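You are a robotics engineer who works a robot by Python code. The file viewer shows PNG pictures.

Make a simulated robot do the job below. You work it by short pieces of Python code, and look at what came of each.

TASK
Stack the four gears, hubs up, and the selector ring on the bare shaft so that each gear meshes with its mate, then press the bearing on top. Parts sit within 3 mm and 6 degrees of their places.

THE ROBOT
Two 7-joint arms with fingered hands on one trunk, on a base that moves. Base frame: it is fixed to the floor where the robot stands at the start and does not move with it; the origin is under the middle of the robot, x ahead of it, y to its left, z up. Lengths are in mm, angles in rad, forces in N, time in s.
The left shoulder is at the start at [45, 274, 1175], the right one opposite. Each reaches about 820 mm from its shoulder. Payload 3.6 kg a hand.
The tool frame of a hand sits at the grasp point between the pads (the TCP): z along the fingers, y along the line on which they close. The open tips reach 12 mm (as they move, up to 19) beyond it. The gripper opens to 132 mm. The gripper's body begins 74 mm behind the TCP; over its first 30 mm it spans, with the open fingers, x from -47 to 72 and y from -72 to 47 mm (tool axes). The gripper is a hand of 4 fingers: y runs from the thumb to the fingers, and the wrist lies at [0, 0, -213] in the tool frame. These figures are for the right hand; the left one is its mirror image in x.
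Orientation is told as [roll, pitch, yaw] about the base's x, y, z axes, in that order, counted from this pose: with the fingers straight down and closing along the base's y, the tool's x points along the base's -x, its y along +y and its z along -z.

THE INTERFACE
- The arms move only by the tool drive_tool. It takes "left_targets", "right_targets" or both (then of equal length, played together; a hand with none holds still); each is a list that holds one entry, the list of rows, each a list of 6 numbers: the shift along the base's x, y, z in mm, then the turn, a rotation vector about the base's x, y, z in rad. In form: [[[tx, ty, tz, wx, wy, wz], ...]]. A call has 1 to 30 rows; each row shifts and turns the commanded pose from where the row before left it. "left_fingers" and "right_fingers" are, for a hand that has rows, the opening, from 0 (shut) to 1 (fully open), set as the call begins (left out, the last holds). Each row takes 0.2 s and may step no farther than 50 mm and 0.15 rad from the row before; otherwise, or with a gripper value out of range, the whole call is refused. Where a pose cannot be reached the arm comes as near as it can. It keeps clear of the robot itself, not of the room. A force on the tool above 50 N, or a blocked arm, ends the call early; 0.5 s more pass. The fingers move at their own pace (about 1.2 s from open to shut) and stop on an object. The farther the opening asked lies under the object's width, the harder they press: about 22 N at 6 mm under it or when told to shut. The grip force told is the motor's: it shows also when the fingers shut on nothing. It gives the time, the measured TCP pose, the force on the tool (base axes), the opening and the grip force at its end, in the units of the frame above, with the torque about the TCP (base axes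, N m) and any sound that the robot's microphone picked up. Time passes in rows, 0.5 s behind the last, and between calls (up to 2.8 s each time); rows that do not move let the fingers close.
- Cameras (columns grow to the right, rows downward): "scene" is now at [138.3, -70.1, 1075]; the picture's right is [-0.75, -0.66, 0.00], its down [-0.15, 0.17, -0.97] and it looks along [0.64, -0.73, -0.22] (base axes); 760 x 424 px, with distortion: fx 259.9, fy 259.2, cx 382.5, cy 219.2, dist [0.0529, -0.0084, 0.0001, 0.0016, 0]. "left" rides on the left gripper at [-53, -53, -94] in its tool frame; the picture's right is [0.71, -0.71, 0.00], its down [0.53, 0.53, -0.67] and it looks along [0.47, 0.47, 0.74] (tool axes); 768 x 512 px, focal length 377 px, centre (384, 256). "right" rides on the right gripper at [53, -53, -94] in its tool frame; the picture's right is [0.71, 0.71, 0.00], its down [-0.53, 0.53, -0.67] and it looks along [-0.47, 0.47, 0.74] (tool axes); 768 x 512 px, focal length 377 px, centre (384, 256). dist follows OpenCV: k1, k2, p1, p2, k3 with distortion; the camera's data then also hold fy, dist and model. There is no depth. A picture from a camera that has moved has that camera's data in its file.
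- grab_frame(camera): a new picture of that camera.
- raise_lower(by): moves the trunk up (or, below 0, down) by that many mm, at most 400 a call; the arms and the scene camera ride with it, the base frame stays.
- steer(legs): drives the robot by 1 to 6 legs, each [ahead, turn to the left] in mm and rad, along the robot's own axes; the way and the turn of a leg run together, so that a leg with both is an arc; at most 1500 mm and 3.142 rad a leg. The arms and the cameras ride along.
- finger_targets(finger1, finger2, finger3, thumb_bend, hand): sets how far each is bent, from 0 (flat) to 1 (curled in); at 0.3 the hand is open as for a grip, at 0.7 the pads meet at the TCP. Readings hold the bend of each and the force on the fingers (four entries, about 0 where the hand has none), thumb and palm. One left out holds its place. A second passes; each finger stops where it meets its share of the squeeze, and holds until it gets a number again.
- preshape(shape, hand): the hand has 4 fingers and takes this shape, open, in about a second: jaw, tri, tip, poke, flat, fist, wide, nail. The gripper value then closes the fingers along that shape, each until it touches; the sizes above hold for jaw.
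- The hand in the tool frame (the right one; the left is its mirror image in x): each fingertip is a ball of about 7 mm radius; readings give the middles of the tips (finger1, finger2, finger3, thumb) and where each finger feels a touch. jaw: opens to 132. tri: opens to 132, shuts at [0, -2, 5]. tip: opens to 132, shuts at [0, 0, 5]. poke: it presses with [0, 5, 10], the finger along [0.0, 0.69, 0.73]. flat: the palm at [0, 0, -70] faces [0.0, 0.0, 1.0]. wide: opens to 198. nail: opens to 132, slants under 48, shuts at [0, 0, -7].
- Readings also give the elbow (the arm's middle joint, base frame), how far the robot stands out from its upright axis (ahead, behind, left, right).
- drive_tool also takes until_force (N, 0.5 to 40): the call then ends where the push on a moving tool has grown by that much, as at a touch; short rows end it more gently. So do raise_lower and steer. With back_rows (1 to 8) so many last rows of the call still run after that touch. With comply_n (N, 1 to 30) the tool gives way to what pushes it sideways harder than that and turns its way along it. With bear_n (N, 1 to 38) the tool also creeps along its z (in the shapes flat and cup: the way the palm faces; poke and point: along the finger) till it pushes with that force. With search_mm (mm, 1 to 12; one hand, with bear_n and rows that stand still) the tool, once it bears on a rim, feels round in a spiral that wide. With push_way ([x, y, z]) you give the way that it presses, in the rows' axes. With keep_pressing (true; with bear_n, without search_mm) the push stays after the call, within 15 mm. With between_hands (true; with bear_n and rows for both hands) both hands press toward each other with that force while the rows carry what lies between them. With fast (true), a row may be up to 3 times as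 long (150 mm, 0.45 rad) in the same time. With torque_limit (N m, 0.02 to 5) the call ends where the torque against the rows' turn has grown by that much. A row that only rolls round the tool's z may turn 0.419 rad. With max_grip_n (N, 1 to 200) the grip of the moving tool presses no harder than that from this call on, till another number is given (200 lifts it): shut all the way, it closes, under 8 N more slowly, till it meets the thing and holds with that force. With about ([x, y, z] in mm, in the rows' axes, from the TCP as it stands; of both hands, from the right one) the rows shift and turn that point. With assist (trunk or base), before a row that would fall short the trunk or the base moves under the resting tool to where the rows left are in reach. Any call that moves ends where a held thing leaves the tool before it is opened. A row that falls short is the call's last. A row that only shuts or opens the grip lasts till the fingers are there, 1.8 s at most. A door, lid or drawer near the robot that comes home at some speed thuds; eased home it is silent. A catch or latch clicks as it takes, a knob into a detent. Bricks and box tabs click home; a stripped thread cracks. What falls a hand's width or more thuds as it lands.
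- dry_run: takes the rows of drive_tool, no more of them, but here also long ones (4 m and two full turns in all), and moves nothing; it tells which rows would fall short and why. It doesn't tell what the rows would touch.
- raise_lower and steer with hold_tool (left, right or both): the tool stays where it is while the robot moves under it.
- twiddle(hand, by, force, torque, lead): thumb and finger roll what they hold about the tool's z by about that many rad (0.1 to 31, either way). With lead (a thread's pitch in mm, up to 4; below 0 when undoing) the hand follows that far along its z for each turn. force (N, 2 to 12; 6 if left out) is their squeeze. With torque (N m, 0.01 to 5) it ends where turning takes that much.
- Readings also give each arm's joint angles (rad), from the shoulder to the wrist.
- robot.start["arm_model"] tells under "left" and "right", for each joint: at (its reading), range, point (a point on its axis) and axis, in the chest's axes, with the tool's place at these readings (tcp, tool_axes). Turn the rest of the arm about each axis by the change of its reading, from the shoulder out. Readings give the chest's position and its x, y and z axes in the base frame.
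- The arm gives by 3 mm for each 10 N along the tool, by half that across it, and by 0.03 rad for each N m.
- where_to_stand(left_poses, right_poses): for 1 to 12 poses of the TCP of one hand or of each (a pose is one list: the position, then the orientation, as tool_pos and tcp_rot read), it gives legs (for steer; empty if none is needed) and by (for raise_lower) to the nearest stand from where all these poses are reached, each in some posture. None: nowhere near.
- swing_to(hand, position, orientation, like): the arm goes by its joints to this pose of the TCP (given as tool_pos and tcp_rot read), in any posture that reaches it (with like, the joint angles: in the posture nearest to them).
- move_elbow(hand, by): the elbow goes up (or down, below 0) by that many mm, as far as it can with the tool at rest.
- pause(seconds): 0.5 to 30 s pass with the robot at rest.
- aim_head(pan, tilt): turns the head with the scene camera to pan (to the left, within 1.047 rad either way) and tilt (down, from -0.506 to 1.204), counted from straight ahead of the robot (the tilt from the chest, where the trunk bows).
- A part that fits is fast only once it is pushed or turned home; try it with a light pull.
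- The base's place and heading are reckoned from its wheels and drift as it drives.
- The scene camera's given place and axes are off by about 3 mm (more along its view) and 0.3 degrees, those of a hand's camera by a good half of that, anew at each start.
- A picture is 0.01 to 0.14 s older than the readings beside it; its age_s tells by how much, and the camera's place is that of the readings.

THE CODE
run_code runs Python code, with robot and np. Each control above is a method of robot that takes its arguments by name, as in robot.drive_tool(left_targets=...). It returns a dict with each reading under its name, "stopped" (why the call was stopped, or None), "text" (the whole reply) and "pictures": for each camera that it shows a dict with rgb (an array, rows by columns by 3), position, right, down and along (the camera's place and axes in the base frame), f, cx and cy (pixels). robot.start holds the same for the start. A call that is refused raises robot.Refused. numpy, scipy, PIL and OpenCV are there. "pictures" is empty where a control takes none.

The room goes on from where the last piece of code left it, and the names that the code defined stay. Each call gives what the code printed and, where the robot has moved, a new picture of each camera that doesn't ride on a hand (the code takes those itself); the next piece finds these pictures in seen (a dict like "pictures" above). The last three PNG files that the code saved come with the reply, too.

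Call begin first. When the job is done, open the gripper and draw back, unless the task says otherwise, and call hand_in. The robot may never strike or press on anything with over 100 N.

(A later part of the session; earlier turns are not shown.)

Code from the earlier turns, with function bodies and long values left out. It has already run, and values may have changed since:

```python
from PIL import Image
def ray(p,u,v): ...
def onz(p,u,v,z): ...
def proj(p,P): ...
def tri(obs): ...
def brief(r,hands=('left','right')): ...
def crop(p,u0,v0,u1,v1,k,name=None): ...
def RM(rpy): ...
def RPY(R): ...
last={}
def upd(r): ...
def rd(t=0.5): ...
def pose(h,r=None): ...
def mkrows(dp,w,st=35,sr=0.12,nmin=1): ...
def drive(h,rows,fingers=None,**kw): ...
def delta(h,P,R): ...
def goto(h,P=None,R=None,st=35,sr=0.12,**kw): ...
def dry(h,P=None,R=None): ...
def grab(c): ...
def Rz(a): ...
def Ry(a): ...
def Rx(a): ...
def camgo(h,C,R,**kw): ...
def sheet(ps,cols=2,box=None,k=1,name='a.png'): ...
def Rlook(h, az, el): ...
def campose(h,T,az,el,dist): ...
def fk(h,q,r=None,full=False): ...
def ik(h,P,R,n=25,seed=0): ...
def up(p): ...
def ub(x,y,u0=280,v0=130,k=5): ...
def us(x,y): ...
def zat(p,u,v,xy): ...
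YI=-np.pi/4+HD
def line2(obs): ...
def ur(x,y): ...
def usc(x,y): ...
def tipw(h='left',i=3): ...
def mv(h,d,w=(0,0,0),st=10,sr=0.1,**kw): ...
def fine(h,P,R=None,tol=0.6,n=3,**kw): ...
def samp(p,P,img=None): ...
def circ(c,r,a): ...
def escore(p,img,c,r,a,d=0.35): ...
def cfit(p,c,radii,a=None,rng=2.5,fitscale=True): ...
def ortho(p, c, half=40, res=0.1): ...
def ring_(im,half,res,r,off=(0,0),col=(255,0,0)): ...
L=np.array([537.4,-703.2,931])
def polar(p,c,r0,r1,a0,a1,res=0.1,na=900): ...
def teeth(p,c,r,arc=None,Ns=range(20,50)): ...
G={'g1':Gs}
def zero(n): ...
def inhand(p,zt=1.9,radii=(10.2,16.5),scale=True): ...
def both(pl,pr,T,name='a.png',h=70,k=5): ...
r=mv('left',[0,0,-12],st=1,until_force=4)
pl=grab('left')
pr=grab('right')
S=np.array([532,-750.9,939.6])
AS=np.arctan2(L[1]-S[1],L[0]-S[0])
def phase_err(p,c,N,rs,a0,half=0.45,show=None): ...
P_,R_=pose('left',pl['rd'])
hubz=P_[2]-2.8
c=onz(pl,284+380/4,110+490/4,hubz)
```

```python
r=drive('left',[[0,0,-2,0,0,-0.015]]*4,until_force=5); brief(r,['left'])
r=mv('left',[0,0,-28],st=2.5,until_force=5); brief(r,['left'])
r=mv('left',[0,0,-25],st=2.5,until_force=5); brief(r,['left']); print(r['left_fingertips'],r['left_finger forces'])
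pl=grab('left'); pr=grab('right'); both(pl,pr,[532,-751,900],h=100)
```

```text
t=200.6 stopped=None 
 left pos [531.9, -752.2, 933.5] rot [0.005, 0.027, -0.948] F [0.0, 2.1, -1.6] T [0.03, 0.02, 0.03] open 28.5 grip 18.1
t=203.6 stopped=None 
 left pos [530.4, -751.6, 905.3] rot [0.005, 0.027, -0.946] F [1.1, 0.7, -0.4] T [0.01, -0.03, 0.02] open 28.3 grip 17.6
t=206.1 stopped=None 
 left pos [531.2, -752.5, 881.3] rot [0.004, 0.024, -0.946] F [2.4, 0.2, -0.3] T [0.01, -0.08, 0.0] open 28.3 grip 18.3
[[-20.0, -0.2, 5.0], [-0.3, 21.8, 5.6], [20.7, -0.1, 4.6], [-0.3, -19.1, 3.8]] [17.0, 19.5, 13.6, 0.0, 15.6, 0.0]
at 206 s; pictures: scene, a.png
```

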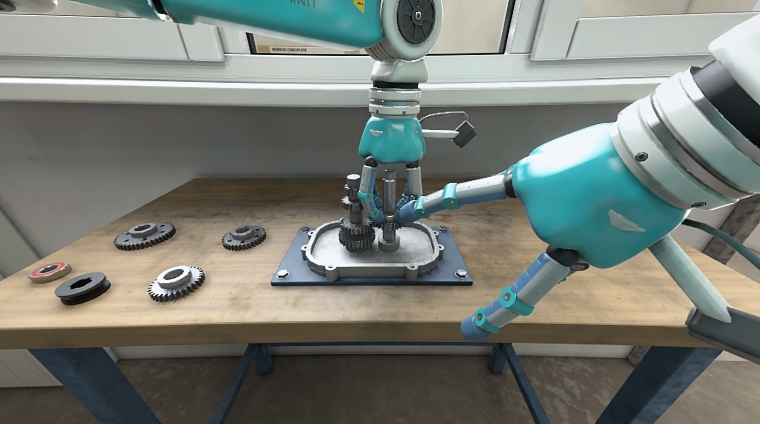

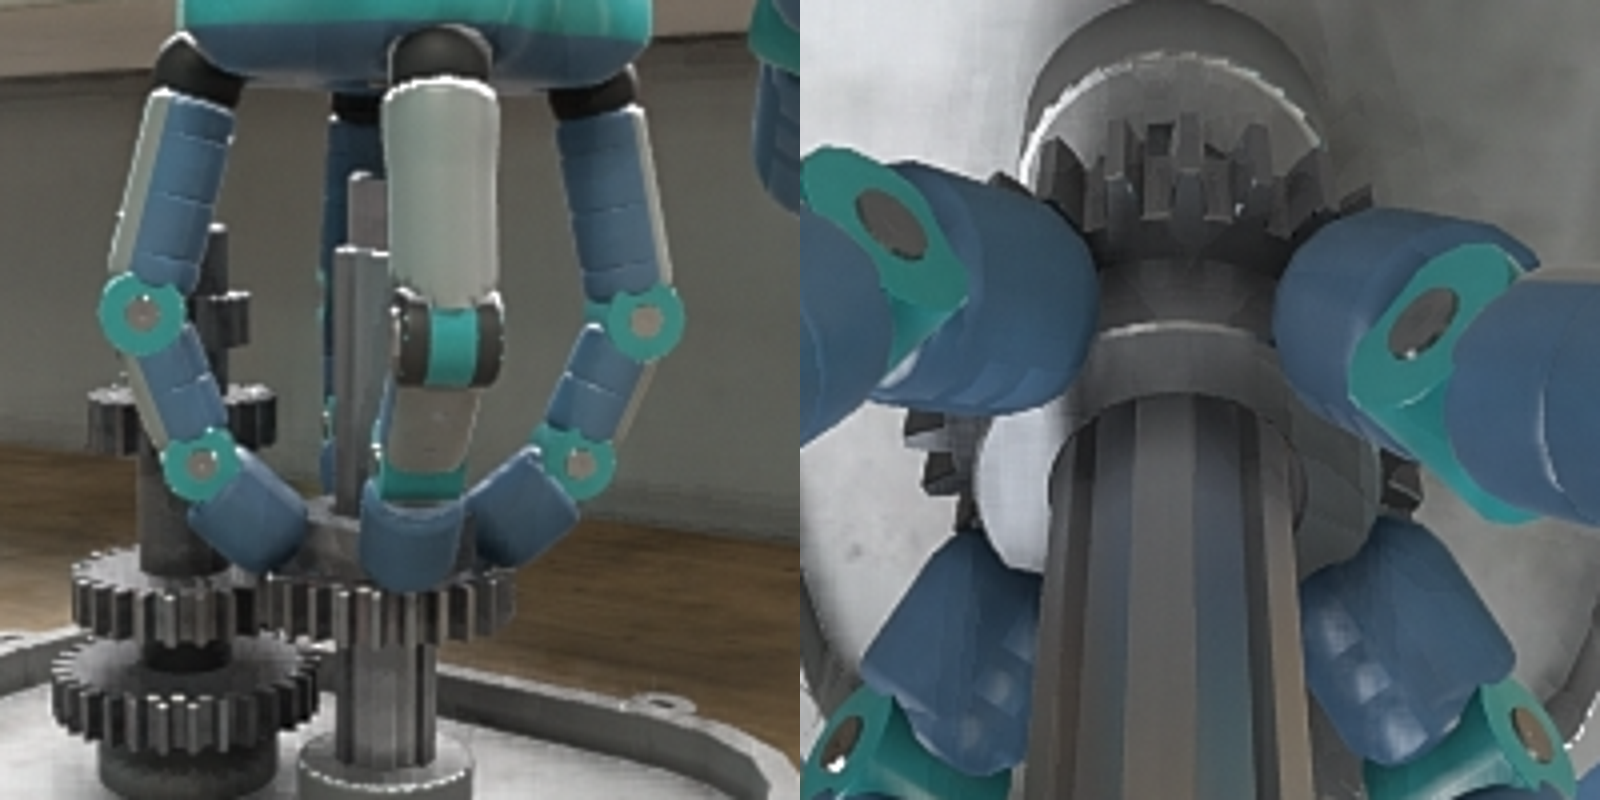

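```python
r=mv('left',[0.4,0,-15],st=0.8,until_force=3.5); brief(r,['left']); print(r['left_fingertips'],r['left_finger forces'],r.get('left_touch'))
pl=grab('left'); pr=grab('right'); both(pl,pr,[532,-751,890],h=100)
```

```text
t=210.4 stopped=None 
 left pos [531.4, -753.2, 865.2] rot [0.006, 0.025, -0.946] F [1.5, 0.4, -1.4] T [0.01, 0.01, 0.04] open 28.3 grip 18.4
[[-20.0, -0.2, 5.0], [-0.3, 21.8, 5.6], [20.7, -0.1, 4.6], [-0.3, -19.1, 3.8]] [15.8, 18.1, 14.0, 0.0, 16.9, 0.1] [[-16.5, -0.4, 5.0], [1.2, 18.3, 4.7], [17.1, 0.4, 4.4], [-0.8, -15.6, 3.7]]
at 210 s; pictures: scene, a.png
```

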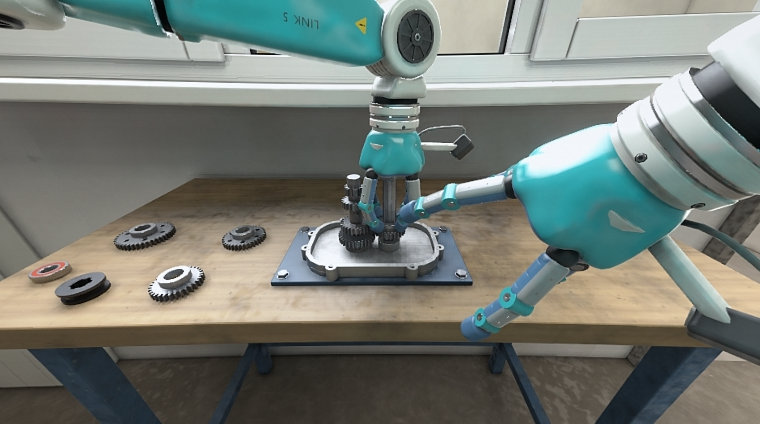

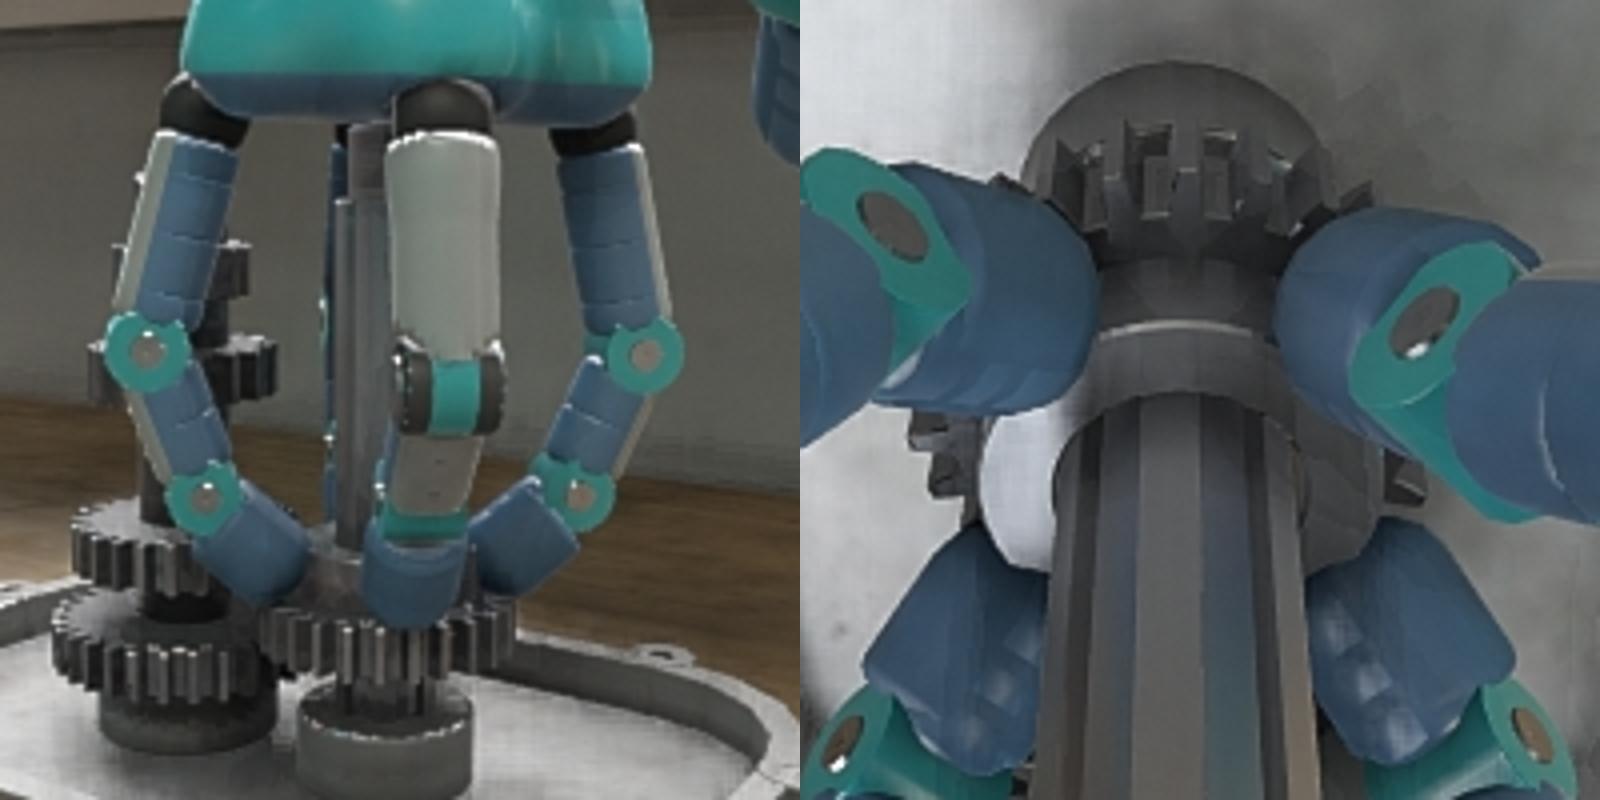

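```python
r=mv('left',[0,0,-8],st=0.5,until_force=3.5); brief(r,['left']); print(r['left_fingertips'],r['left_finger forces'],r.get('left_touch'))
pl=grab('left'); pr=grab('right'); both(pl,pr,[532,-745,850],h=60)
```

```text
STOP stopped in row 5 (left hand): the force on the tool changed by as much as was asked; the commanded pose now lies on the row's line, as far along as the tool got
t=211.9 stopped=stopped in row 5 (left hand): the force on the tool changed by as much as was asked; the commanded pose now lies on the row's line, as far along as the tool got 
 left pos [530.9, -752.3, 865.5] rot [0.005, 0.022, -0.946] F [1.3, 0.2, -0.6] T [-0.03, -0.05, -0.03] open 29.3 grip 17.9
[[-20.0, -0.2, 5.0], [-0.3, 21.8, 5.6], [20.7, -0.1, 4.6], [-0.3, -19.1, 3.8]] [15.9, 17.9, 14.3, 0.0, 16.0, 1.8] [[-17.4, -0.5, 4.8], [1.3, 18.1, 3.9], [17.9, 0.0, 5.1], [-1.1, -14.6, 4.2]]
at 212 s; pictures: scene, a.png
```

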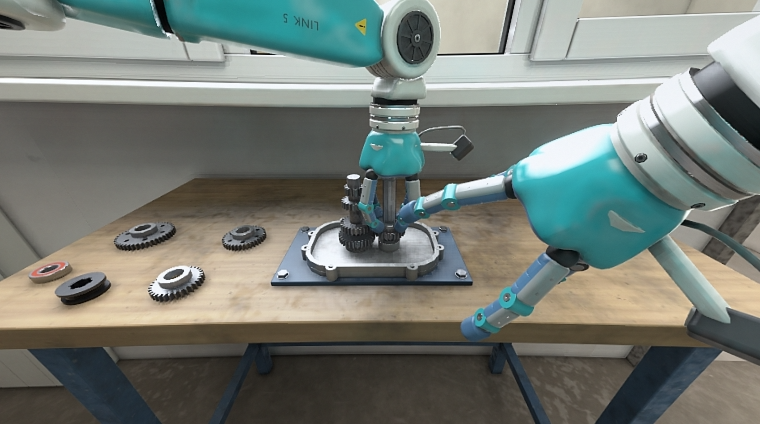

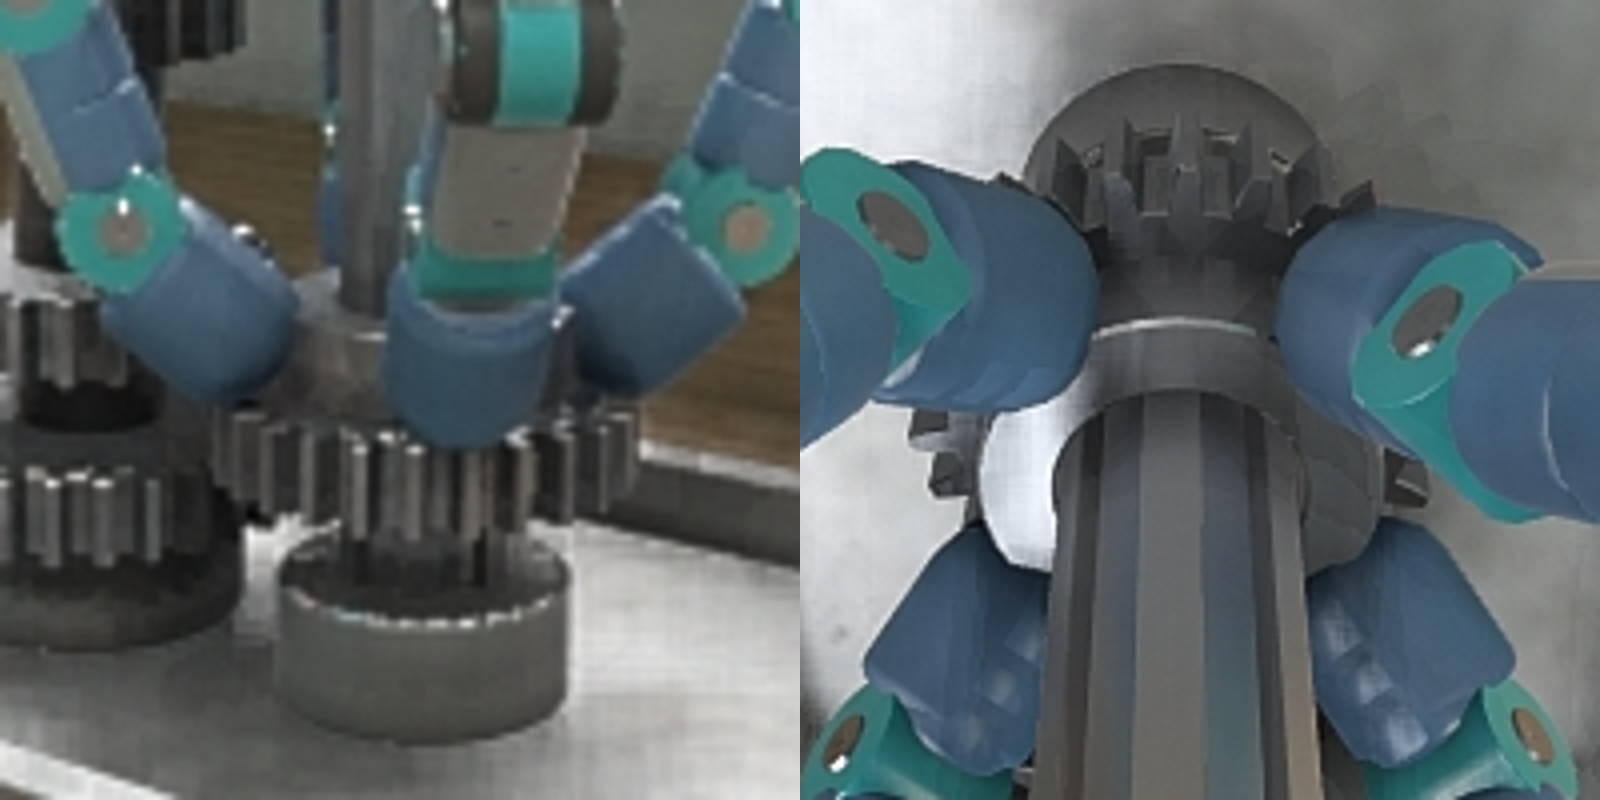

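```python
r=drive('left',[[0,0,0.4,0,0,0]]+zero(3),fingers=0.30); brief(r,['left']); print(r['left_fingertips'],r['left_finger forces']); print([l for l in r['text'].split('\n') if 'sound' in l or 'heard' in l])
pl=grab('left'); pr=grab('right'); both(pl,pr,[532,-745,850],h=60)
```

```text
t=213.7 stopped=None 
 left pos [529.7, -752.3, 865.1] rot [0.005, 0.022, -0.946] F [0.2, 0.8, 1.6] T [0.01, 0.01, -0.01] open 38.7 grip 0.0
[[-27.6, 0.3, 5.2], [1.0, 26.6, 4.9], [25.5, -0.4, 5.7], [-0.6, -26.2, 4.7]] [0.0, 0.1, 0.0, 0.0, 0.0, 0.7]
[]
at 214 s; pictures: scene, a.png
```

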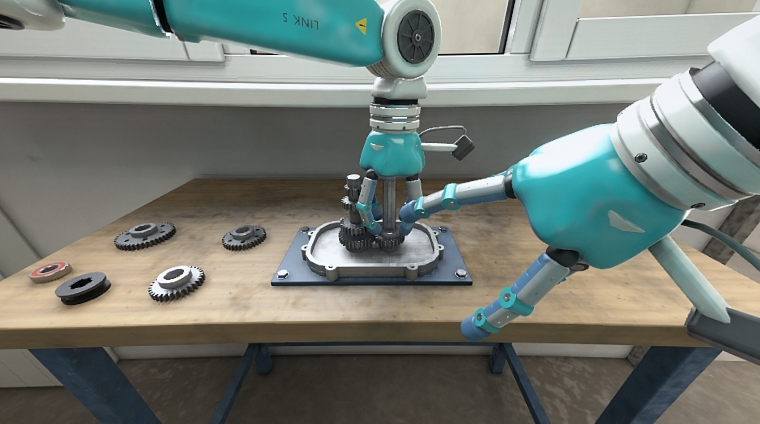

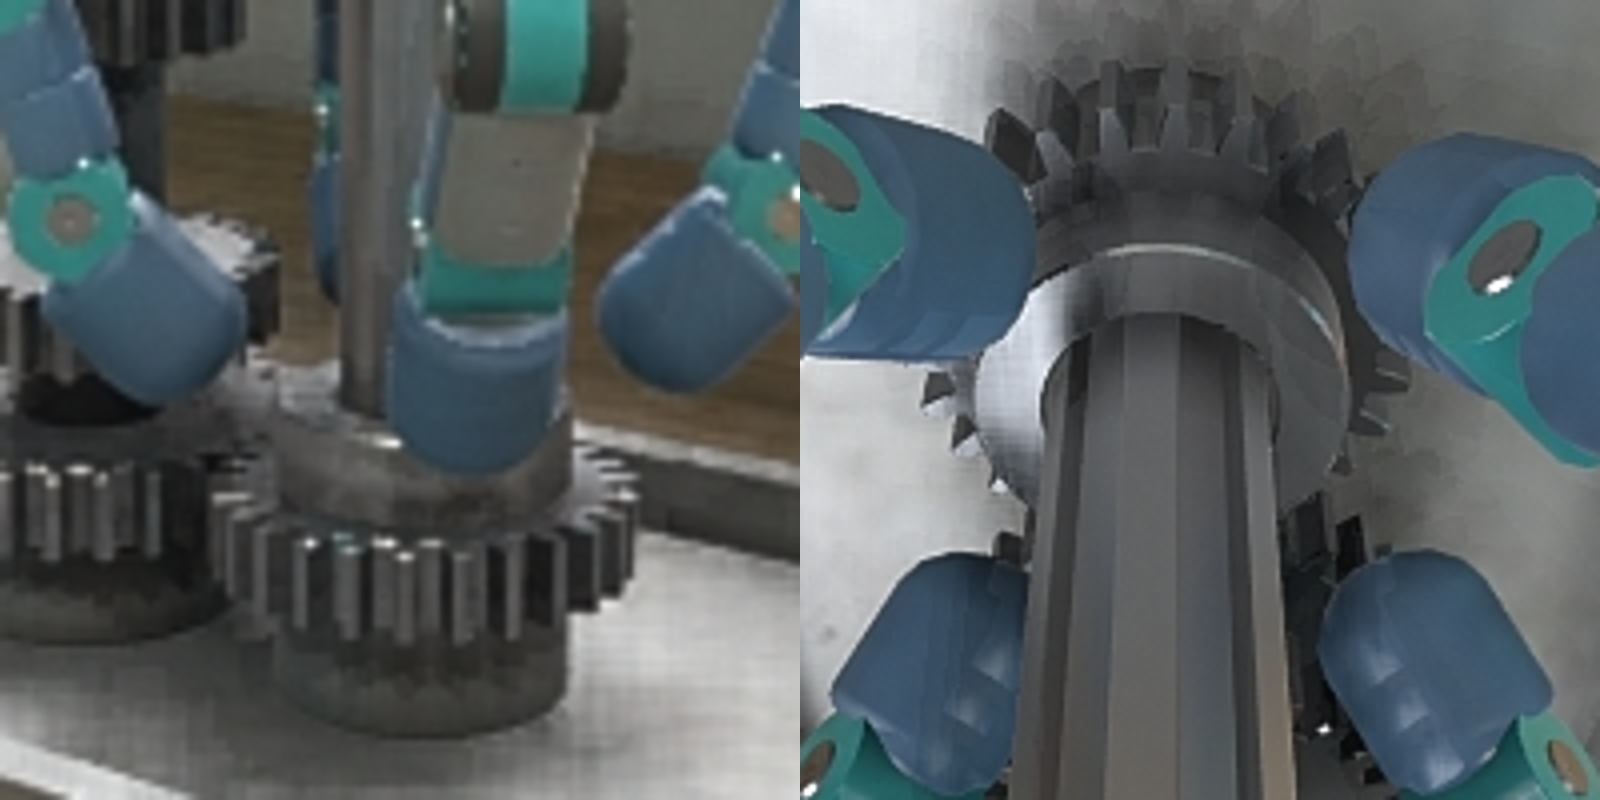

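```python
r=mv('left',[0.5,0.5,40],w=[0,0,0.03],st=4,until_force=5); brief(r,['left'])
r=mv('left',[0,0,85],st=10); brief(r,['left'])
pr=grab('right')
def side(pr,T,h=70,k=8,name='a.png',lines=()):
    u,v=proj(pr,T)[0]; u,v=int(u),int(v)
    im=np.array(Image.fromarray(pr['rgb'][v-h:v+h,u-h:u+h][::-1,::-1]).resize((2*h*k,2*h*k),Image.BICUBIC))
    im=(255*(im/255.)**0.75).astype(np.uint8)
    if name: Image.fromarray(im).save(name)
    return im
side(pr,[532,-735,860],h=65)
goto('left',[510,-500,990],RM([0,0,YI]),st=30)
fine('left',[G['g2'][0],G['g2'][1],855],RM([0,0,YI]),st=20); rd(); pl=grab('left')
x,sc=cfit(pl,G['g2'],[10.2,16.5],fitscale=False); print(x,sc,teeth(pl,[x[0],x[1],810],[26.3,26.9]))
crop(pl,244,80,524,280,4,'b.png')
```

```text
t=216.4 stopped=None 
 left pos [530.1, -752.2, 905.3] rot [0.002, 0.026, -0.922] F [-0.2, -0.1, 0.5] T [-0.03, 0.0, 0.02] open 38.7 grip 0.1
t=218.5 stopped=None 
 left pos [531.2, -751.7, 991.0] rot [0.002, 0.026, -0.92] F [-0.1, 0.2, -0.1] T [-0.01, 0.0, 0.01] open 38.7 grip 0.1
[ 496.136 -465.861    1.006] 16.144703465384445 (30, np.float64(0.16614078229245935), np.float64(0.11957738710903734))
at 225 s; pictures: scene, a.png, b.png
```

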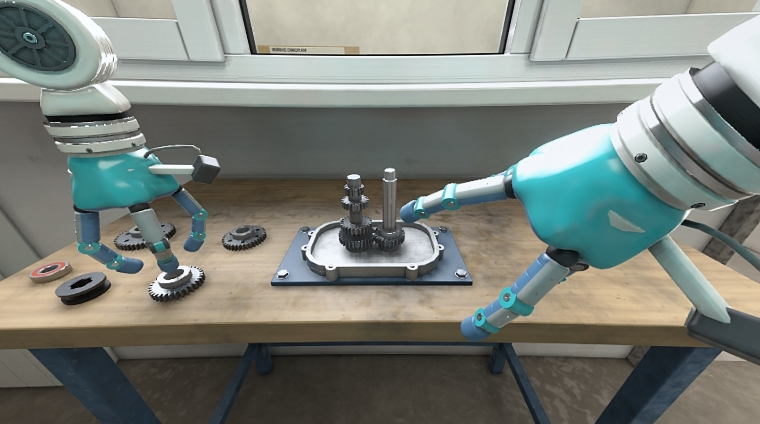

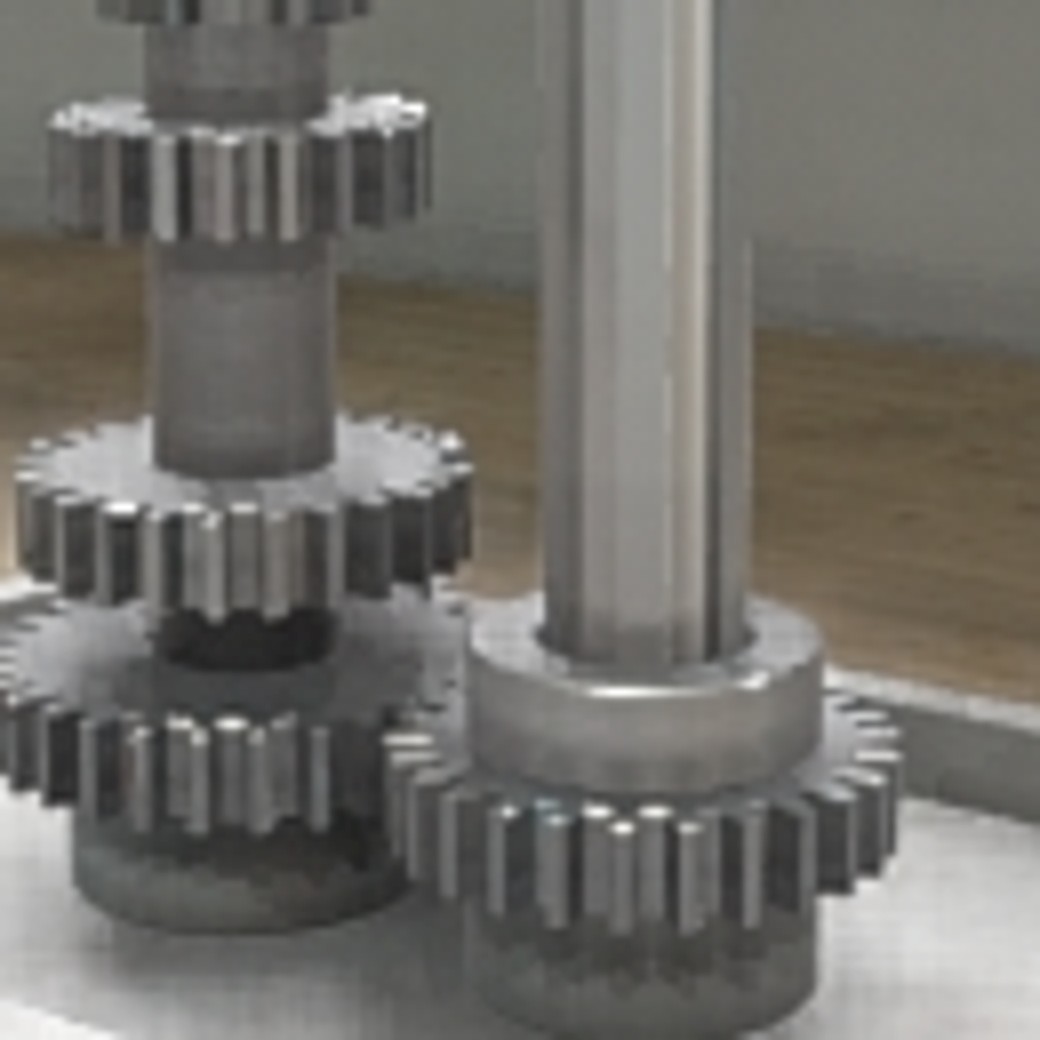

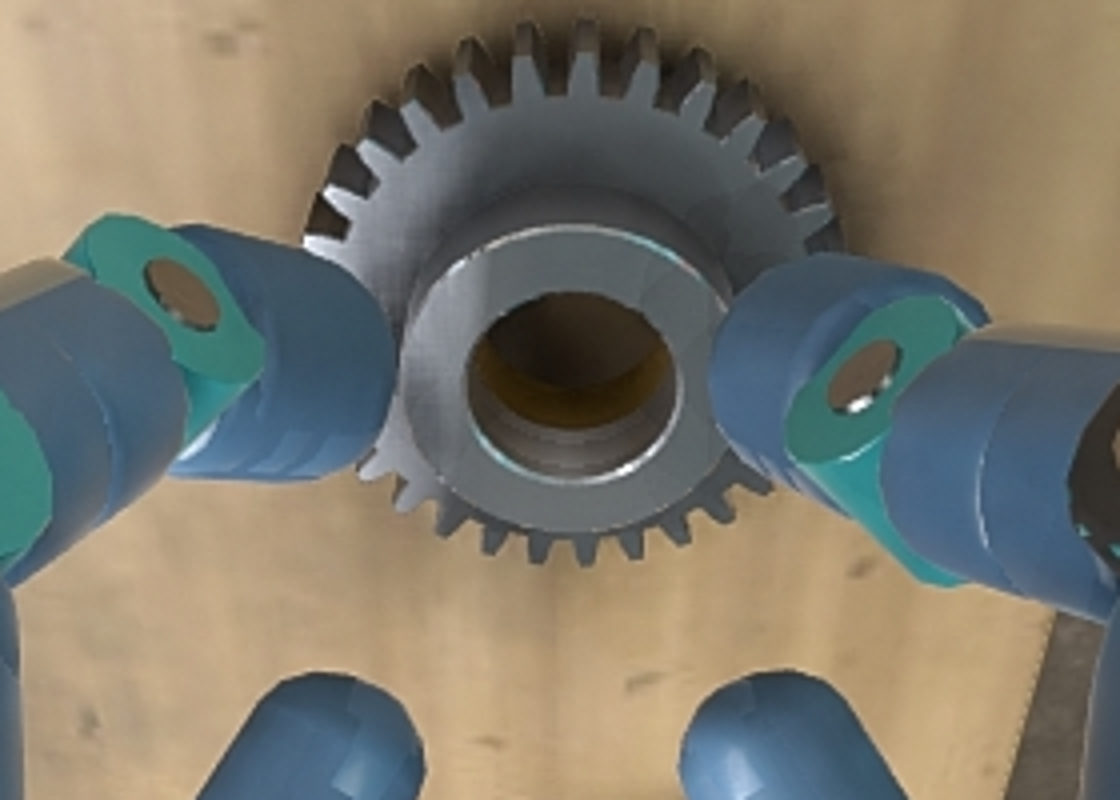

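```python
def unwrap2(p,c,rt,name='a.png',half=0.7):
    outs=[]
    for a0 in (AS,AS-np.pi):
        im=polar(p,c,rt-7,rt+3,a0-half,a0+half,res=.05,na=1401); im=(255*(im/255.)**0.7).astype(np.uint8)
        im[:20,::100]=(0,255,0); im[:,700]=(255,0,0); im[-3:]=255; outs.append(im)
    a=np.vstack(outs)
    if name: Image.fromarray(a).save(name)
    return a
G['g2']=np.array([x[0],x[1],820]); unwrap2(pl,[x[0],x[1],810],28.5); brief(last,['left'])
```

```text
t=224.6 stopped=None 
 left pos [497.6, -463.8, 854.0] rot [0.003, -0.006, -0.889] F [-0.2, 0.2, -0.7] T [0.01, 0.01, -0.01] open 38.8 grip 0.1
at 225 s; pictures: a.png
```

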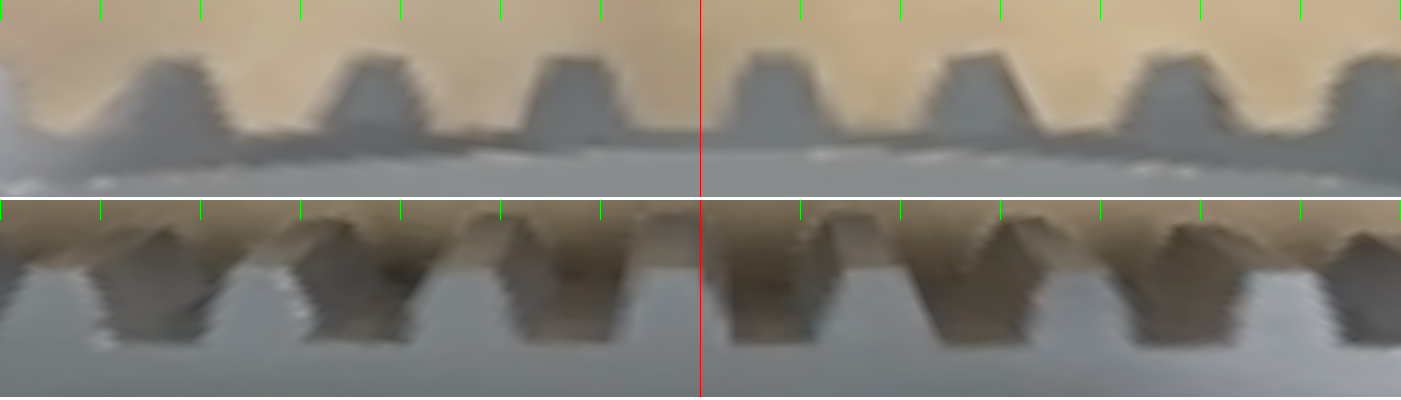

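```python
def lower_to(c,yaw,zs=828,zmin=819):
    fine('left',[c[0],c[1],zs+6],RM([0,0,yaw]),st=5,tol=0.8)
    p,_=pose('left'); r=mv('left',[c[0]-p[0],c[1]-p[1],zs-p[2]],st=2); print(r['left_tool_pos'],r['left_tcp_rot'])
    p,_=pose('left'); r=mv('left',[0,0,zmin-p[2]],st=0.5,until_force=2.5); brief(r,['left']); print(r['left_finger forces'],r['left_fingertips'],r.get('left_touch'))
    return r
r=drive('left',zero(2),fingers=0.33)
r=lower_to(G['g2'],YI-0.027)
pl=grab('left'); crop(pl,244,130,524,330,4,'a.png'); print(inhand(pl))
```

```text
[497.7, -465.7, 826.5] [0.0, 0.0, -0.917]
STOP stopped in row 15 (left hand): the force on the tool changed by as much as was asked; the commanded pose now lies on the row's line, as far along as the tool got
t=232.3 stopped=stopped in row 15 (left hand): the force on the tool changed by as much as was asked; the commanded pose now lies on the row's line, as far along as the tool got 
 left pos [496.7, -466.1, 820.9] rot [0.0, 0.0, -0.917] F [-0.8, 0.8, 1.0] T [0.03, 0.01, 0.0] open 43.4 grip 0.0
[0.0, 0.1, 1.1, 0.1, 0.4, 0.1] [[-27.6, 0.2, 4.7], [-0.3, 28.2, 5.0], [29.8, 0.0, 5.0], [-0.2, -28.5, 4.9]] [None, None, [28.0, 1.2, 12.0], None]
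(array([ 495.254, -464.671,  818.826]), array([ 2.014, -0.278,  2.074]), np.float64(0.9981638860245099))
at 232 s; pictures: scene, a.png
```

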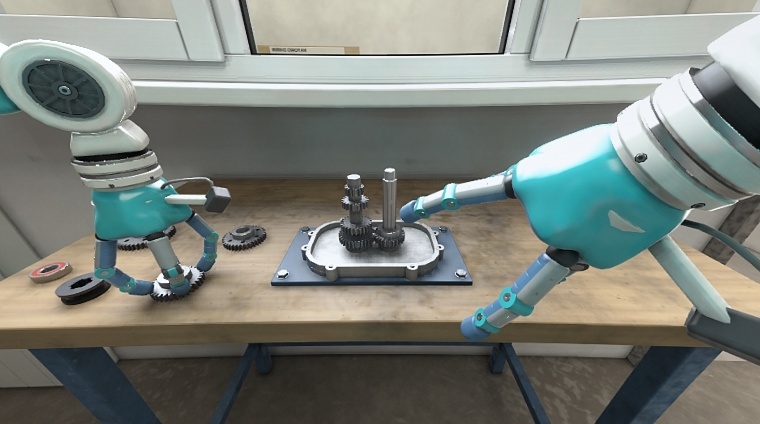

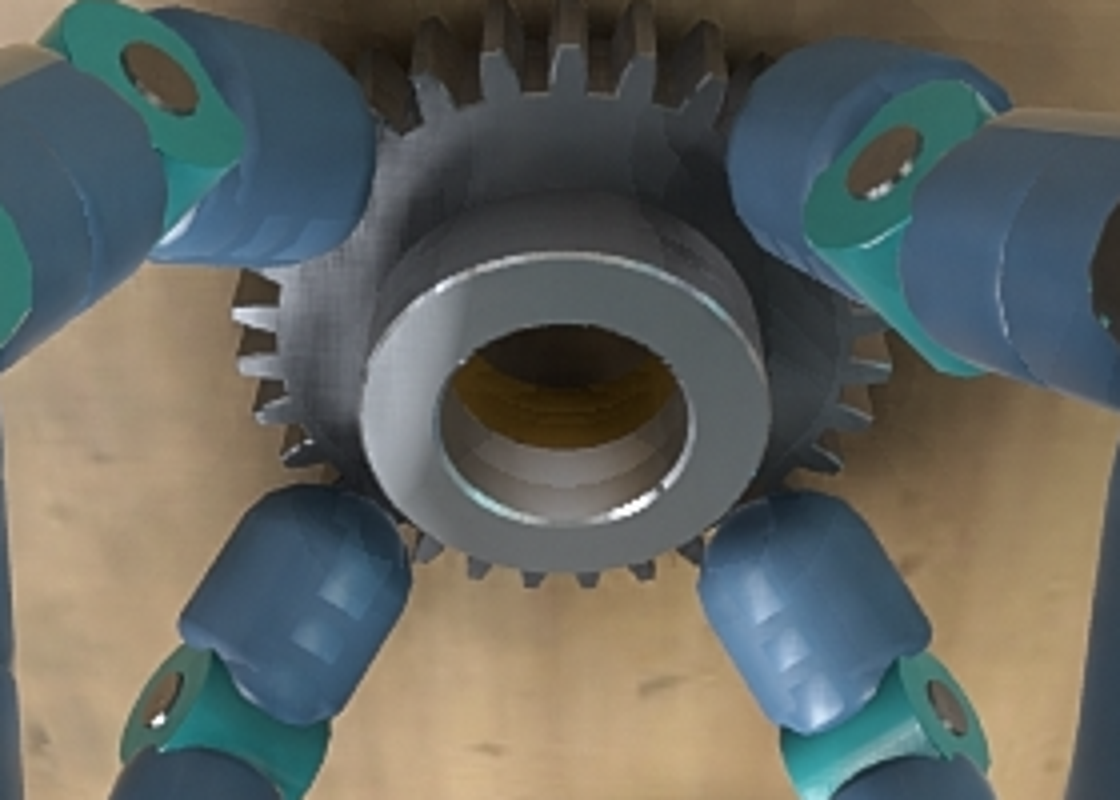

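```python
r=drive('left',[[-0.7,0.5,0.6,0,0,0]]*2+zero(2)); brief(r,['left'])
pl=grab('left'); print(inhand(pl))
r=drive('left',zero(6),fingers=0.0,max_grip_n=16); brief(r,['left']); print(r['left_finger forces'],r['left_fingertips'],r.get('left_touch'))
r=mv('left',[0,0,15],st=3); rd(2); brief(last,['left']); print(last['left_mean force'],last['left_finger forces'],last['left_fingertips'],last.get('left_touch'))
pl=grab('left'); crop(pl,244,130,524,330,4,'a.png'); print(inhand(pl))
```

```text
t=233.3 stopped=None 
 left pos [495.2, -465.3, 822.1] rot [0.0, 0.0, -0.917] F [-0.1, 0.0, -0.2] T [0.05, 0.0, -0.01] open 42.7 grip 0.0
(array([ 495.563, -465.414,  820.056]), array([-0.312,  0.219,  2.044]), np.float64(0.9984814576365959))
t=235.2 stopped=None 
 left pos [495.2, -465.5, 822.3] rot [0.0, 0.0, -0.917] F [-0.2, -1.0, 0.4] T [-0.01, 0.01, 0.03] open 33.0 grip 11.2
[7.2, 8.7, 7.6, 0.0, 8.6, 0.1] [[-19.1, -0.2, 3.8], [-0.4, 20.7, 3.7], [22.6, 0.3, 3.6], [0.0, -19.9, 4.6]] [[-15.1, -0.1, 4.4], [0.1, 17.3, 4.2], [18.3, 0.6, 3.9], [0.0, -16.2, 3.8]]
t=238.6 stopped=None 
 left pos [496.3, -466.1, 836.6] rot [0.0, 0.0, -0.917] F [0.3, -0.7, -1.3] T [-0.02, 0.0, 0.03] open 33.4 grip 15.4
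[0.14, -0.23, -1.98] [11.8, 12.6, 11.8, 0.0, 12.5, 0.0] [[-19.1, -0.2, 3.8], [-0.4, 20.7, 3.7], [22.6, 0.3, 3.6], [0.0, -19.9, 4.6]] [[-15.5, 0.3, 4.6], [-0.3, 16.8, 3.3], [18.1, -0.3, 4.5], [0.4, -15.8, 3.6]]
(array([ 495.828, -463.273,  834.788]), array([2.531, 1.344, 1.812]), np.float64(1.000927060525854))
at 239 s; pictures: scene, a.png
```

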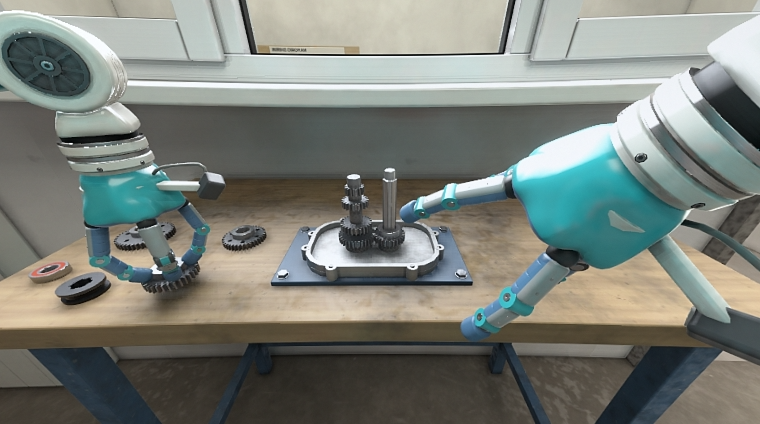

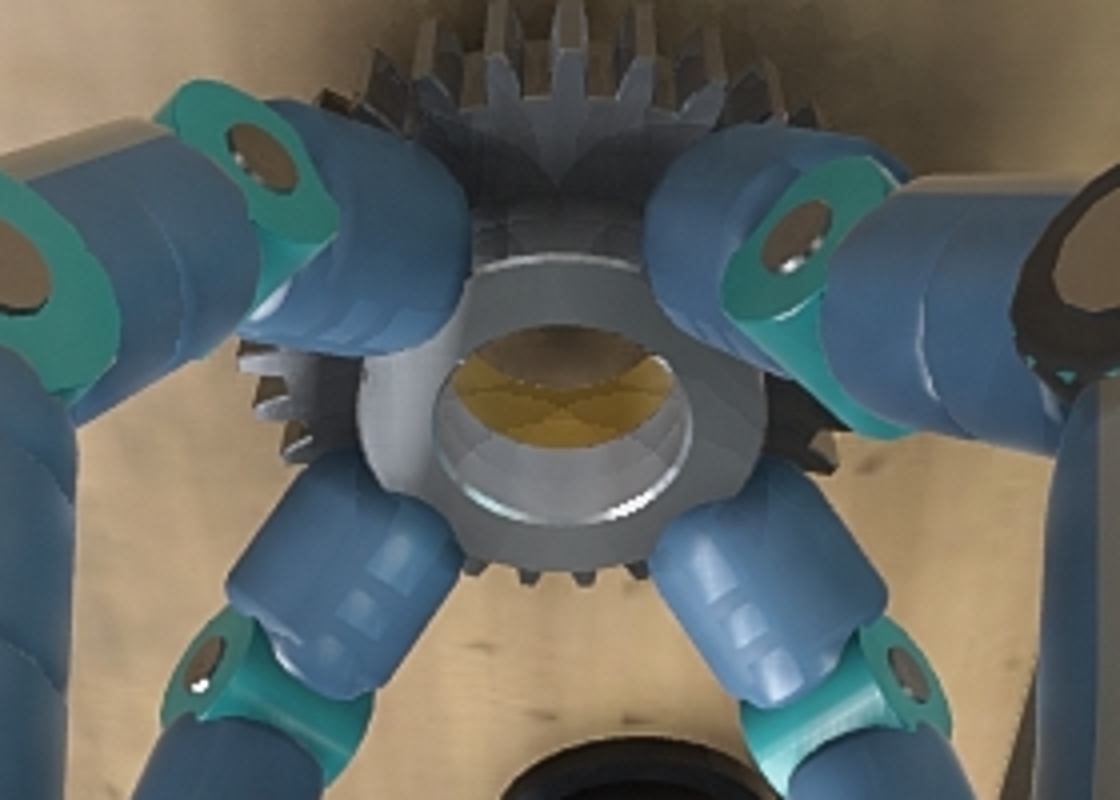

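```python
goto('left',[505,-480,990],None,st=25)
goto('left',[533,-753,990],RM([0,0,YI]),st=25)
r=fine('left',[533,-753,968],RM([0,0,YI]),st=5,tol=0.9); brief(last,['left']); print(last['left_finger forces'],last['left_fingertips'])
pl=grab('left'); pr=grab('right'); both(pl,pr,[532,-751,945])
```

```text
t=245.6 stopped=None 
 left pos [532.2, -753.6, 968.4] rot [0.0, 0.002, -0.891] F [-0.6, 0.1, -1.8] T [-0.01, 0.01, -0.01] open 32.9 grip 15.7
[12.0, 13.5, 12.5, 0.1, 12.9, 0.1] [[-19.1, -0.2, 3.8], [-0.4, 20.7, 3.7], [22.6, 0.3, 3.6], [0.0, -19.9, 4.6]]
at 246 s; pictures: scene, a.png
```

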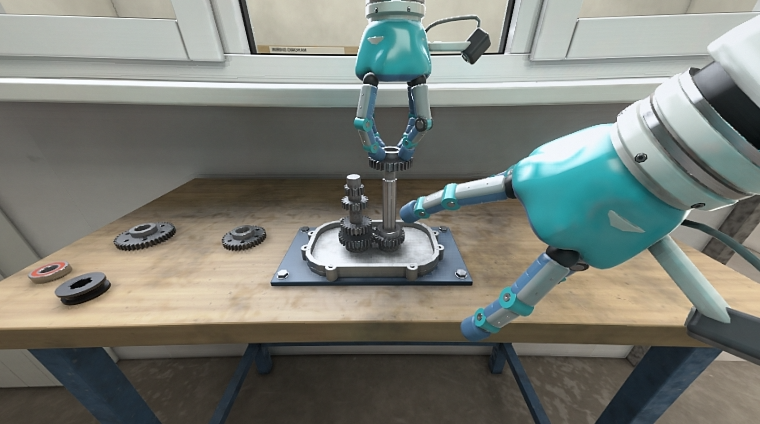

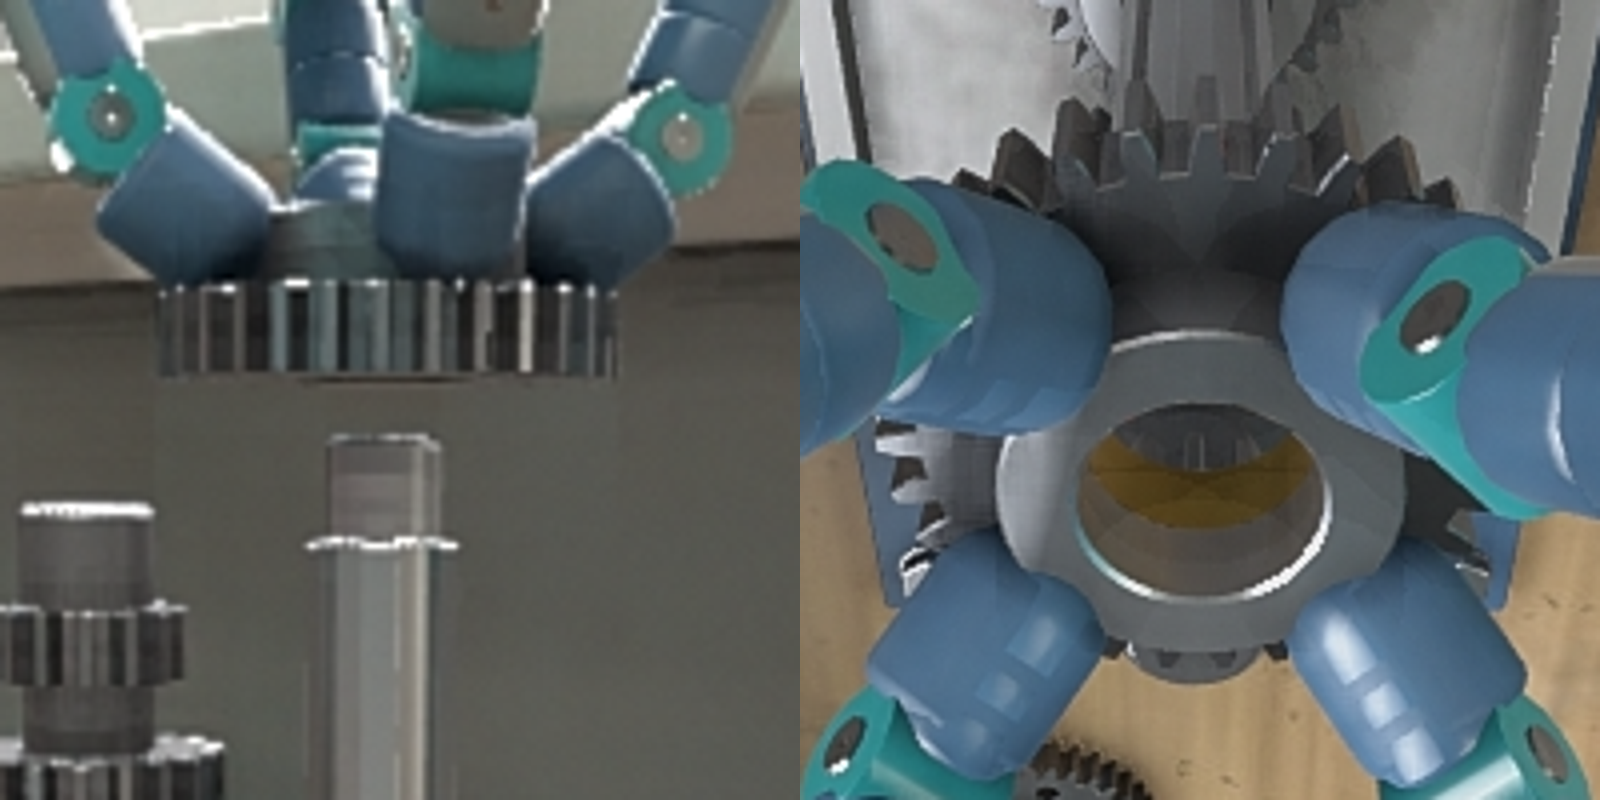

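```python
r=mv('left',[0.6,0.8,-15],st=2,until_force=4); brief(r,['left'])
if not r['stopped']:
    r=mv('left',[0,0,-13],st=1,until_force=4); brief(r,['left'])
print(r['left_fingertips'],r['left_finger forces'])
pl=grab('left'); pr=grab('right'); both(pl,pr,[532,-751,930])
```

```text
t=247.7 stopped=None 
 left pos [533.3, -753.9, 952.7] rot [-0.001, 0.002, -0.891] F [0.1, 0.8, -1.7] T [0.01, 0.0, 0.04] open 32.8 grip 15.9
t=250.8 stopped=None 
 left pos [534.0, -753.7, 940.5] rot [0.0, 0.002, -0.891] F [0.4, -0.7, -1.5] T [0.01, 0.02, 0.0] open 32.8 grip 16.2
[[-19.1, -0.2, 3.8], [-0.4, 20.7, 3.7], [22.1, 0.4, 3.3], [0.3, -18.4, 4.0]] [11.9, 13.9, 12.8, 0.0, 14.1, 0.1]
at 251 s; pictures: scene, a.png
```

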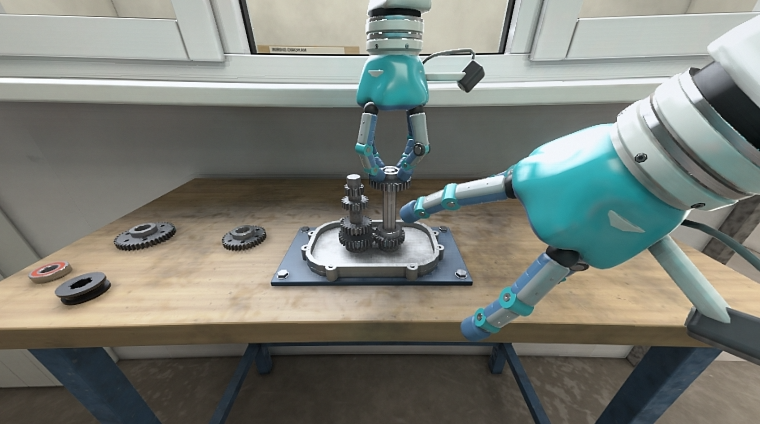

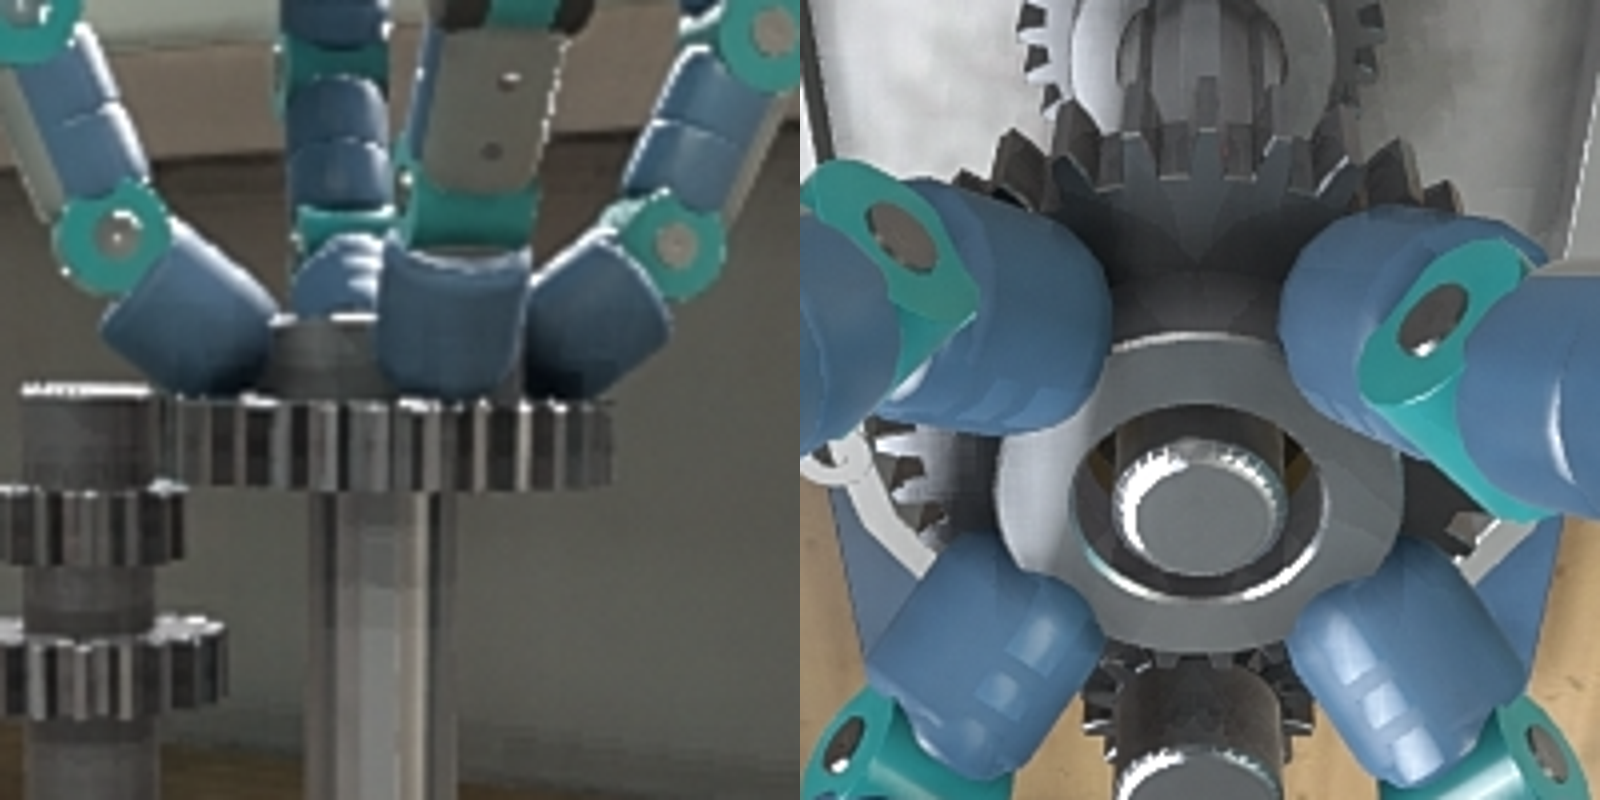

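```python
r=mv('left',[0,0,-25],w=[0,0,0.012],st=2.5,until_force=5); brief(r,['left'])
if not r['stopped']: r=mv('left',[0,0,-28],st=2,until_force=5); brief(r,['left'])
if not r['stopped']: r=mv('left',[0,0,-22],st=0.8,until_force=5); brief(r,['left'])
print(r['left_fingertips'],r['left_finger forces'])
pl=grab('left'); pr=grab('right'); both(pl,pr,[532,-745,865],h=60)
```

```text
t=253.3 stopped=None 
 left pos [532.7, -752.1, 915.6] rot [-0.001, 0.007, -0.883] F [0.6, 0.1, -1.7] T [-0.01, 0.05, 0.0] open 33.0 grip 16.4
t=256.6 stopped=None 
 left pos [533.4, -752.9, 886.3] rot [-0.001, 0.007, -0.883] F [-0.3, -0.1, -1.2] T [0.05, 0.02, 0.04] open 32.8 grip 16.4
STOP stopped in row 25 (left hand): the force on the tool changed by as much as was asked; the commanded pose now lies on the row's line, as far along as the tool got
t=262.0 stopped=stopped in row 25 (left hand): the force on the tool changed by as much as was asked; the commanded pose now lies on the row's line, as far along as the tool got 
 left pos [533.4, -754.0, 872.4] rot [-0.001, 0.007, -0.883] F [0.3, 0.1, 0.6] T [-0.02, 0.01, -0.04] open 32.7 grip 16.1
[[-18.9, 0.4, 3.1], [-0.4, 20.7, 3.7], [21.5, 0.1, 3.8], [0.3, -18.4, 4.0]] [11.4, 13.1, 12.8, 0.0, 13.7, 0.0]
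at 262 s; pictures: scene, a.png
```

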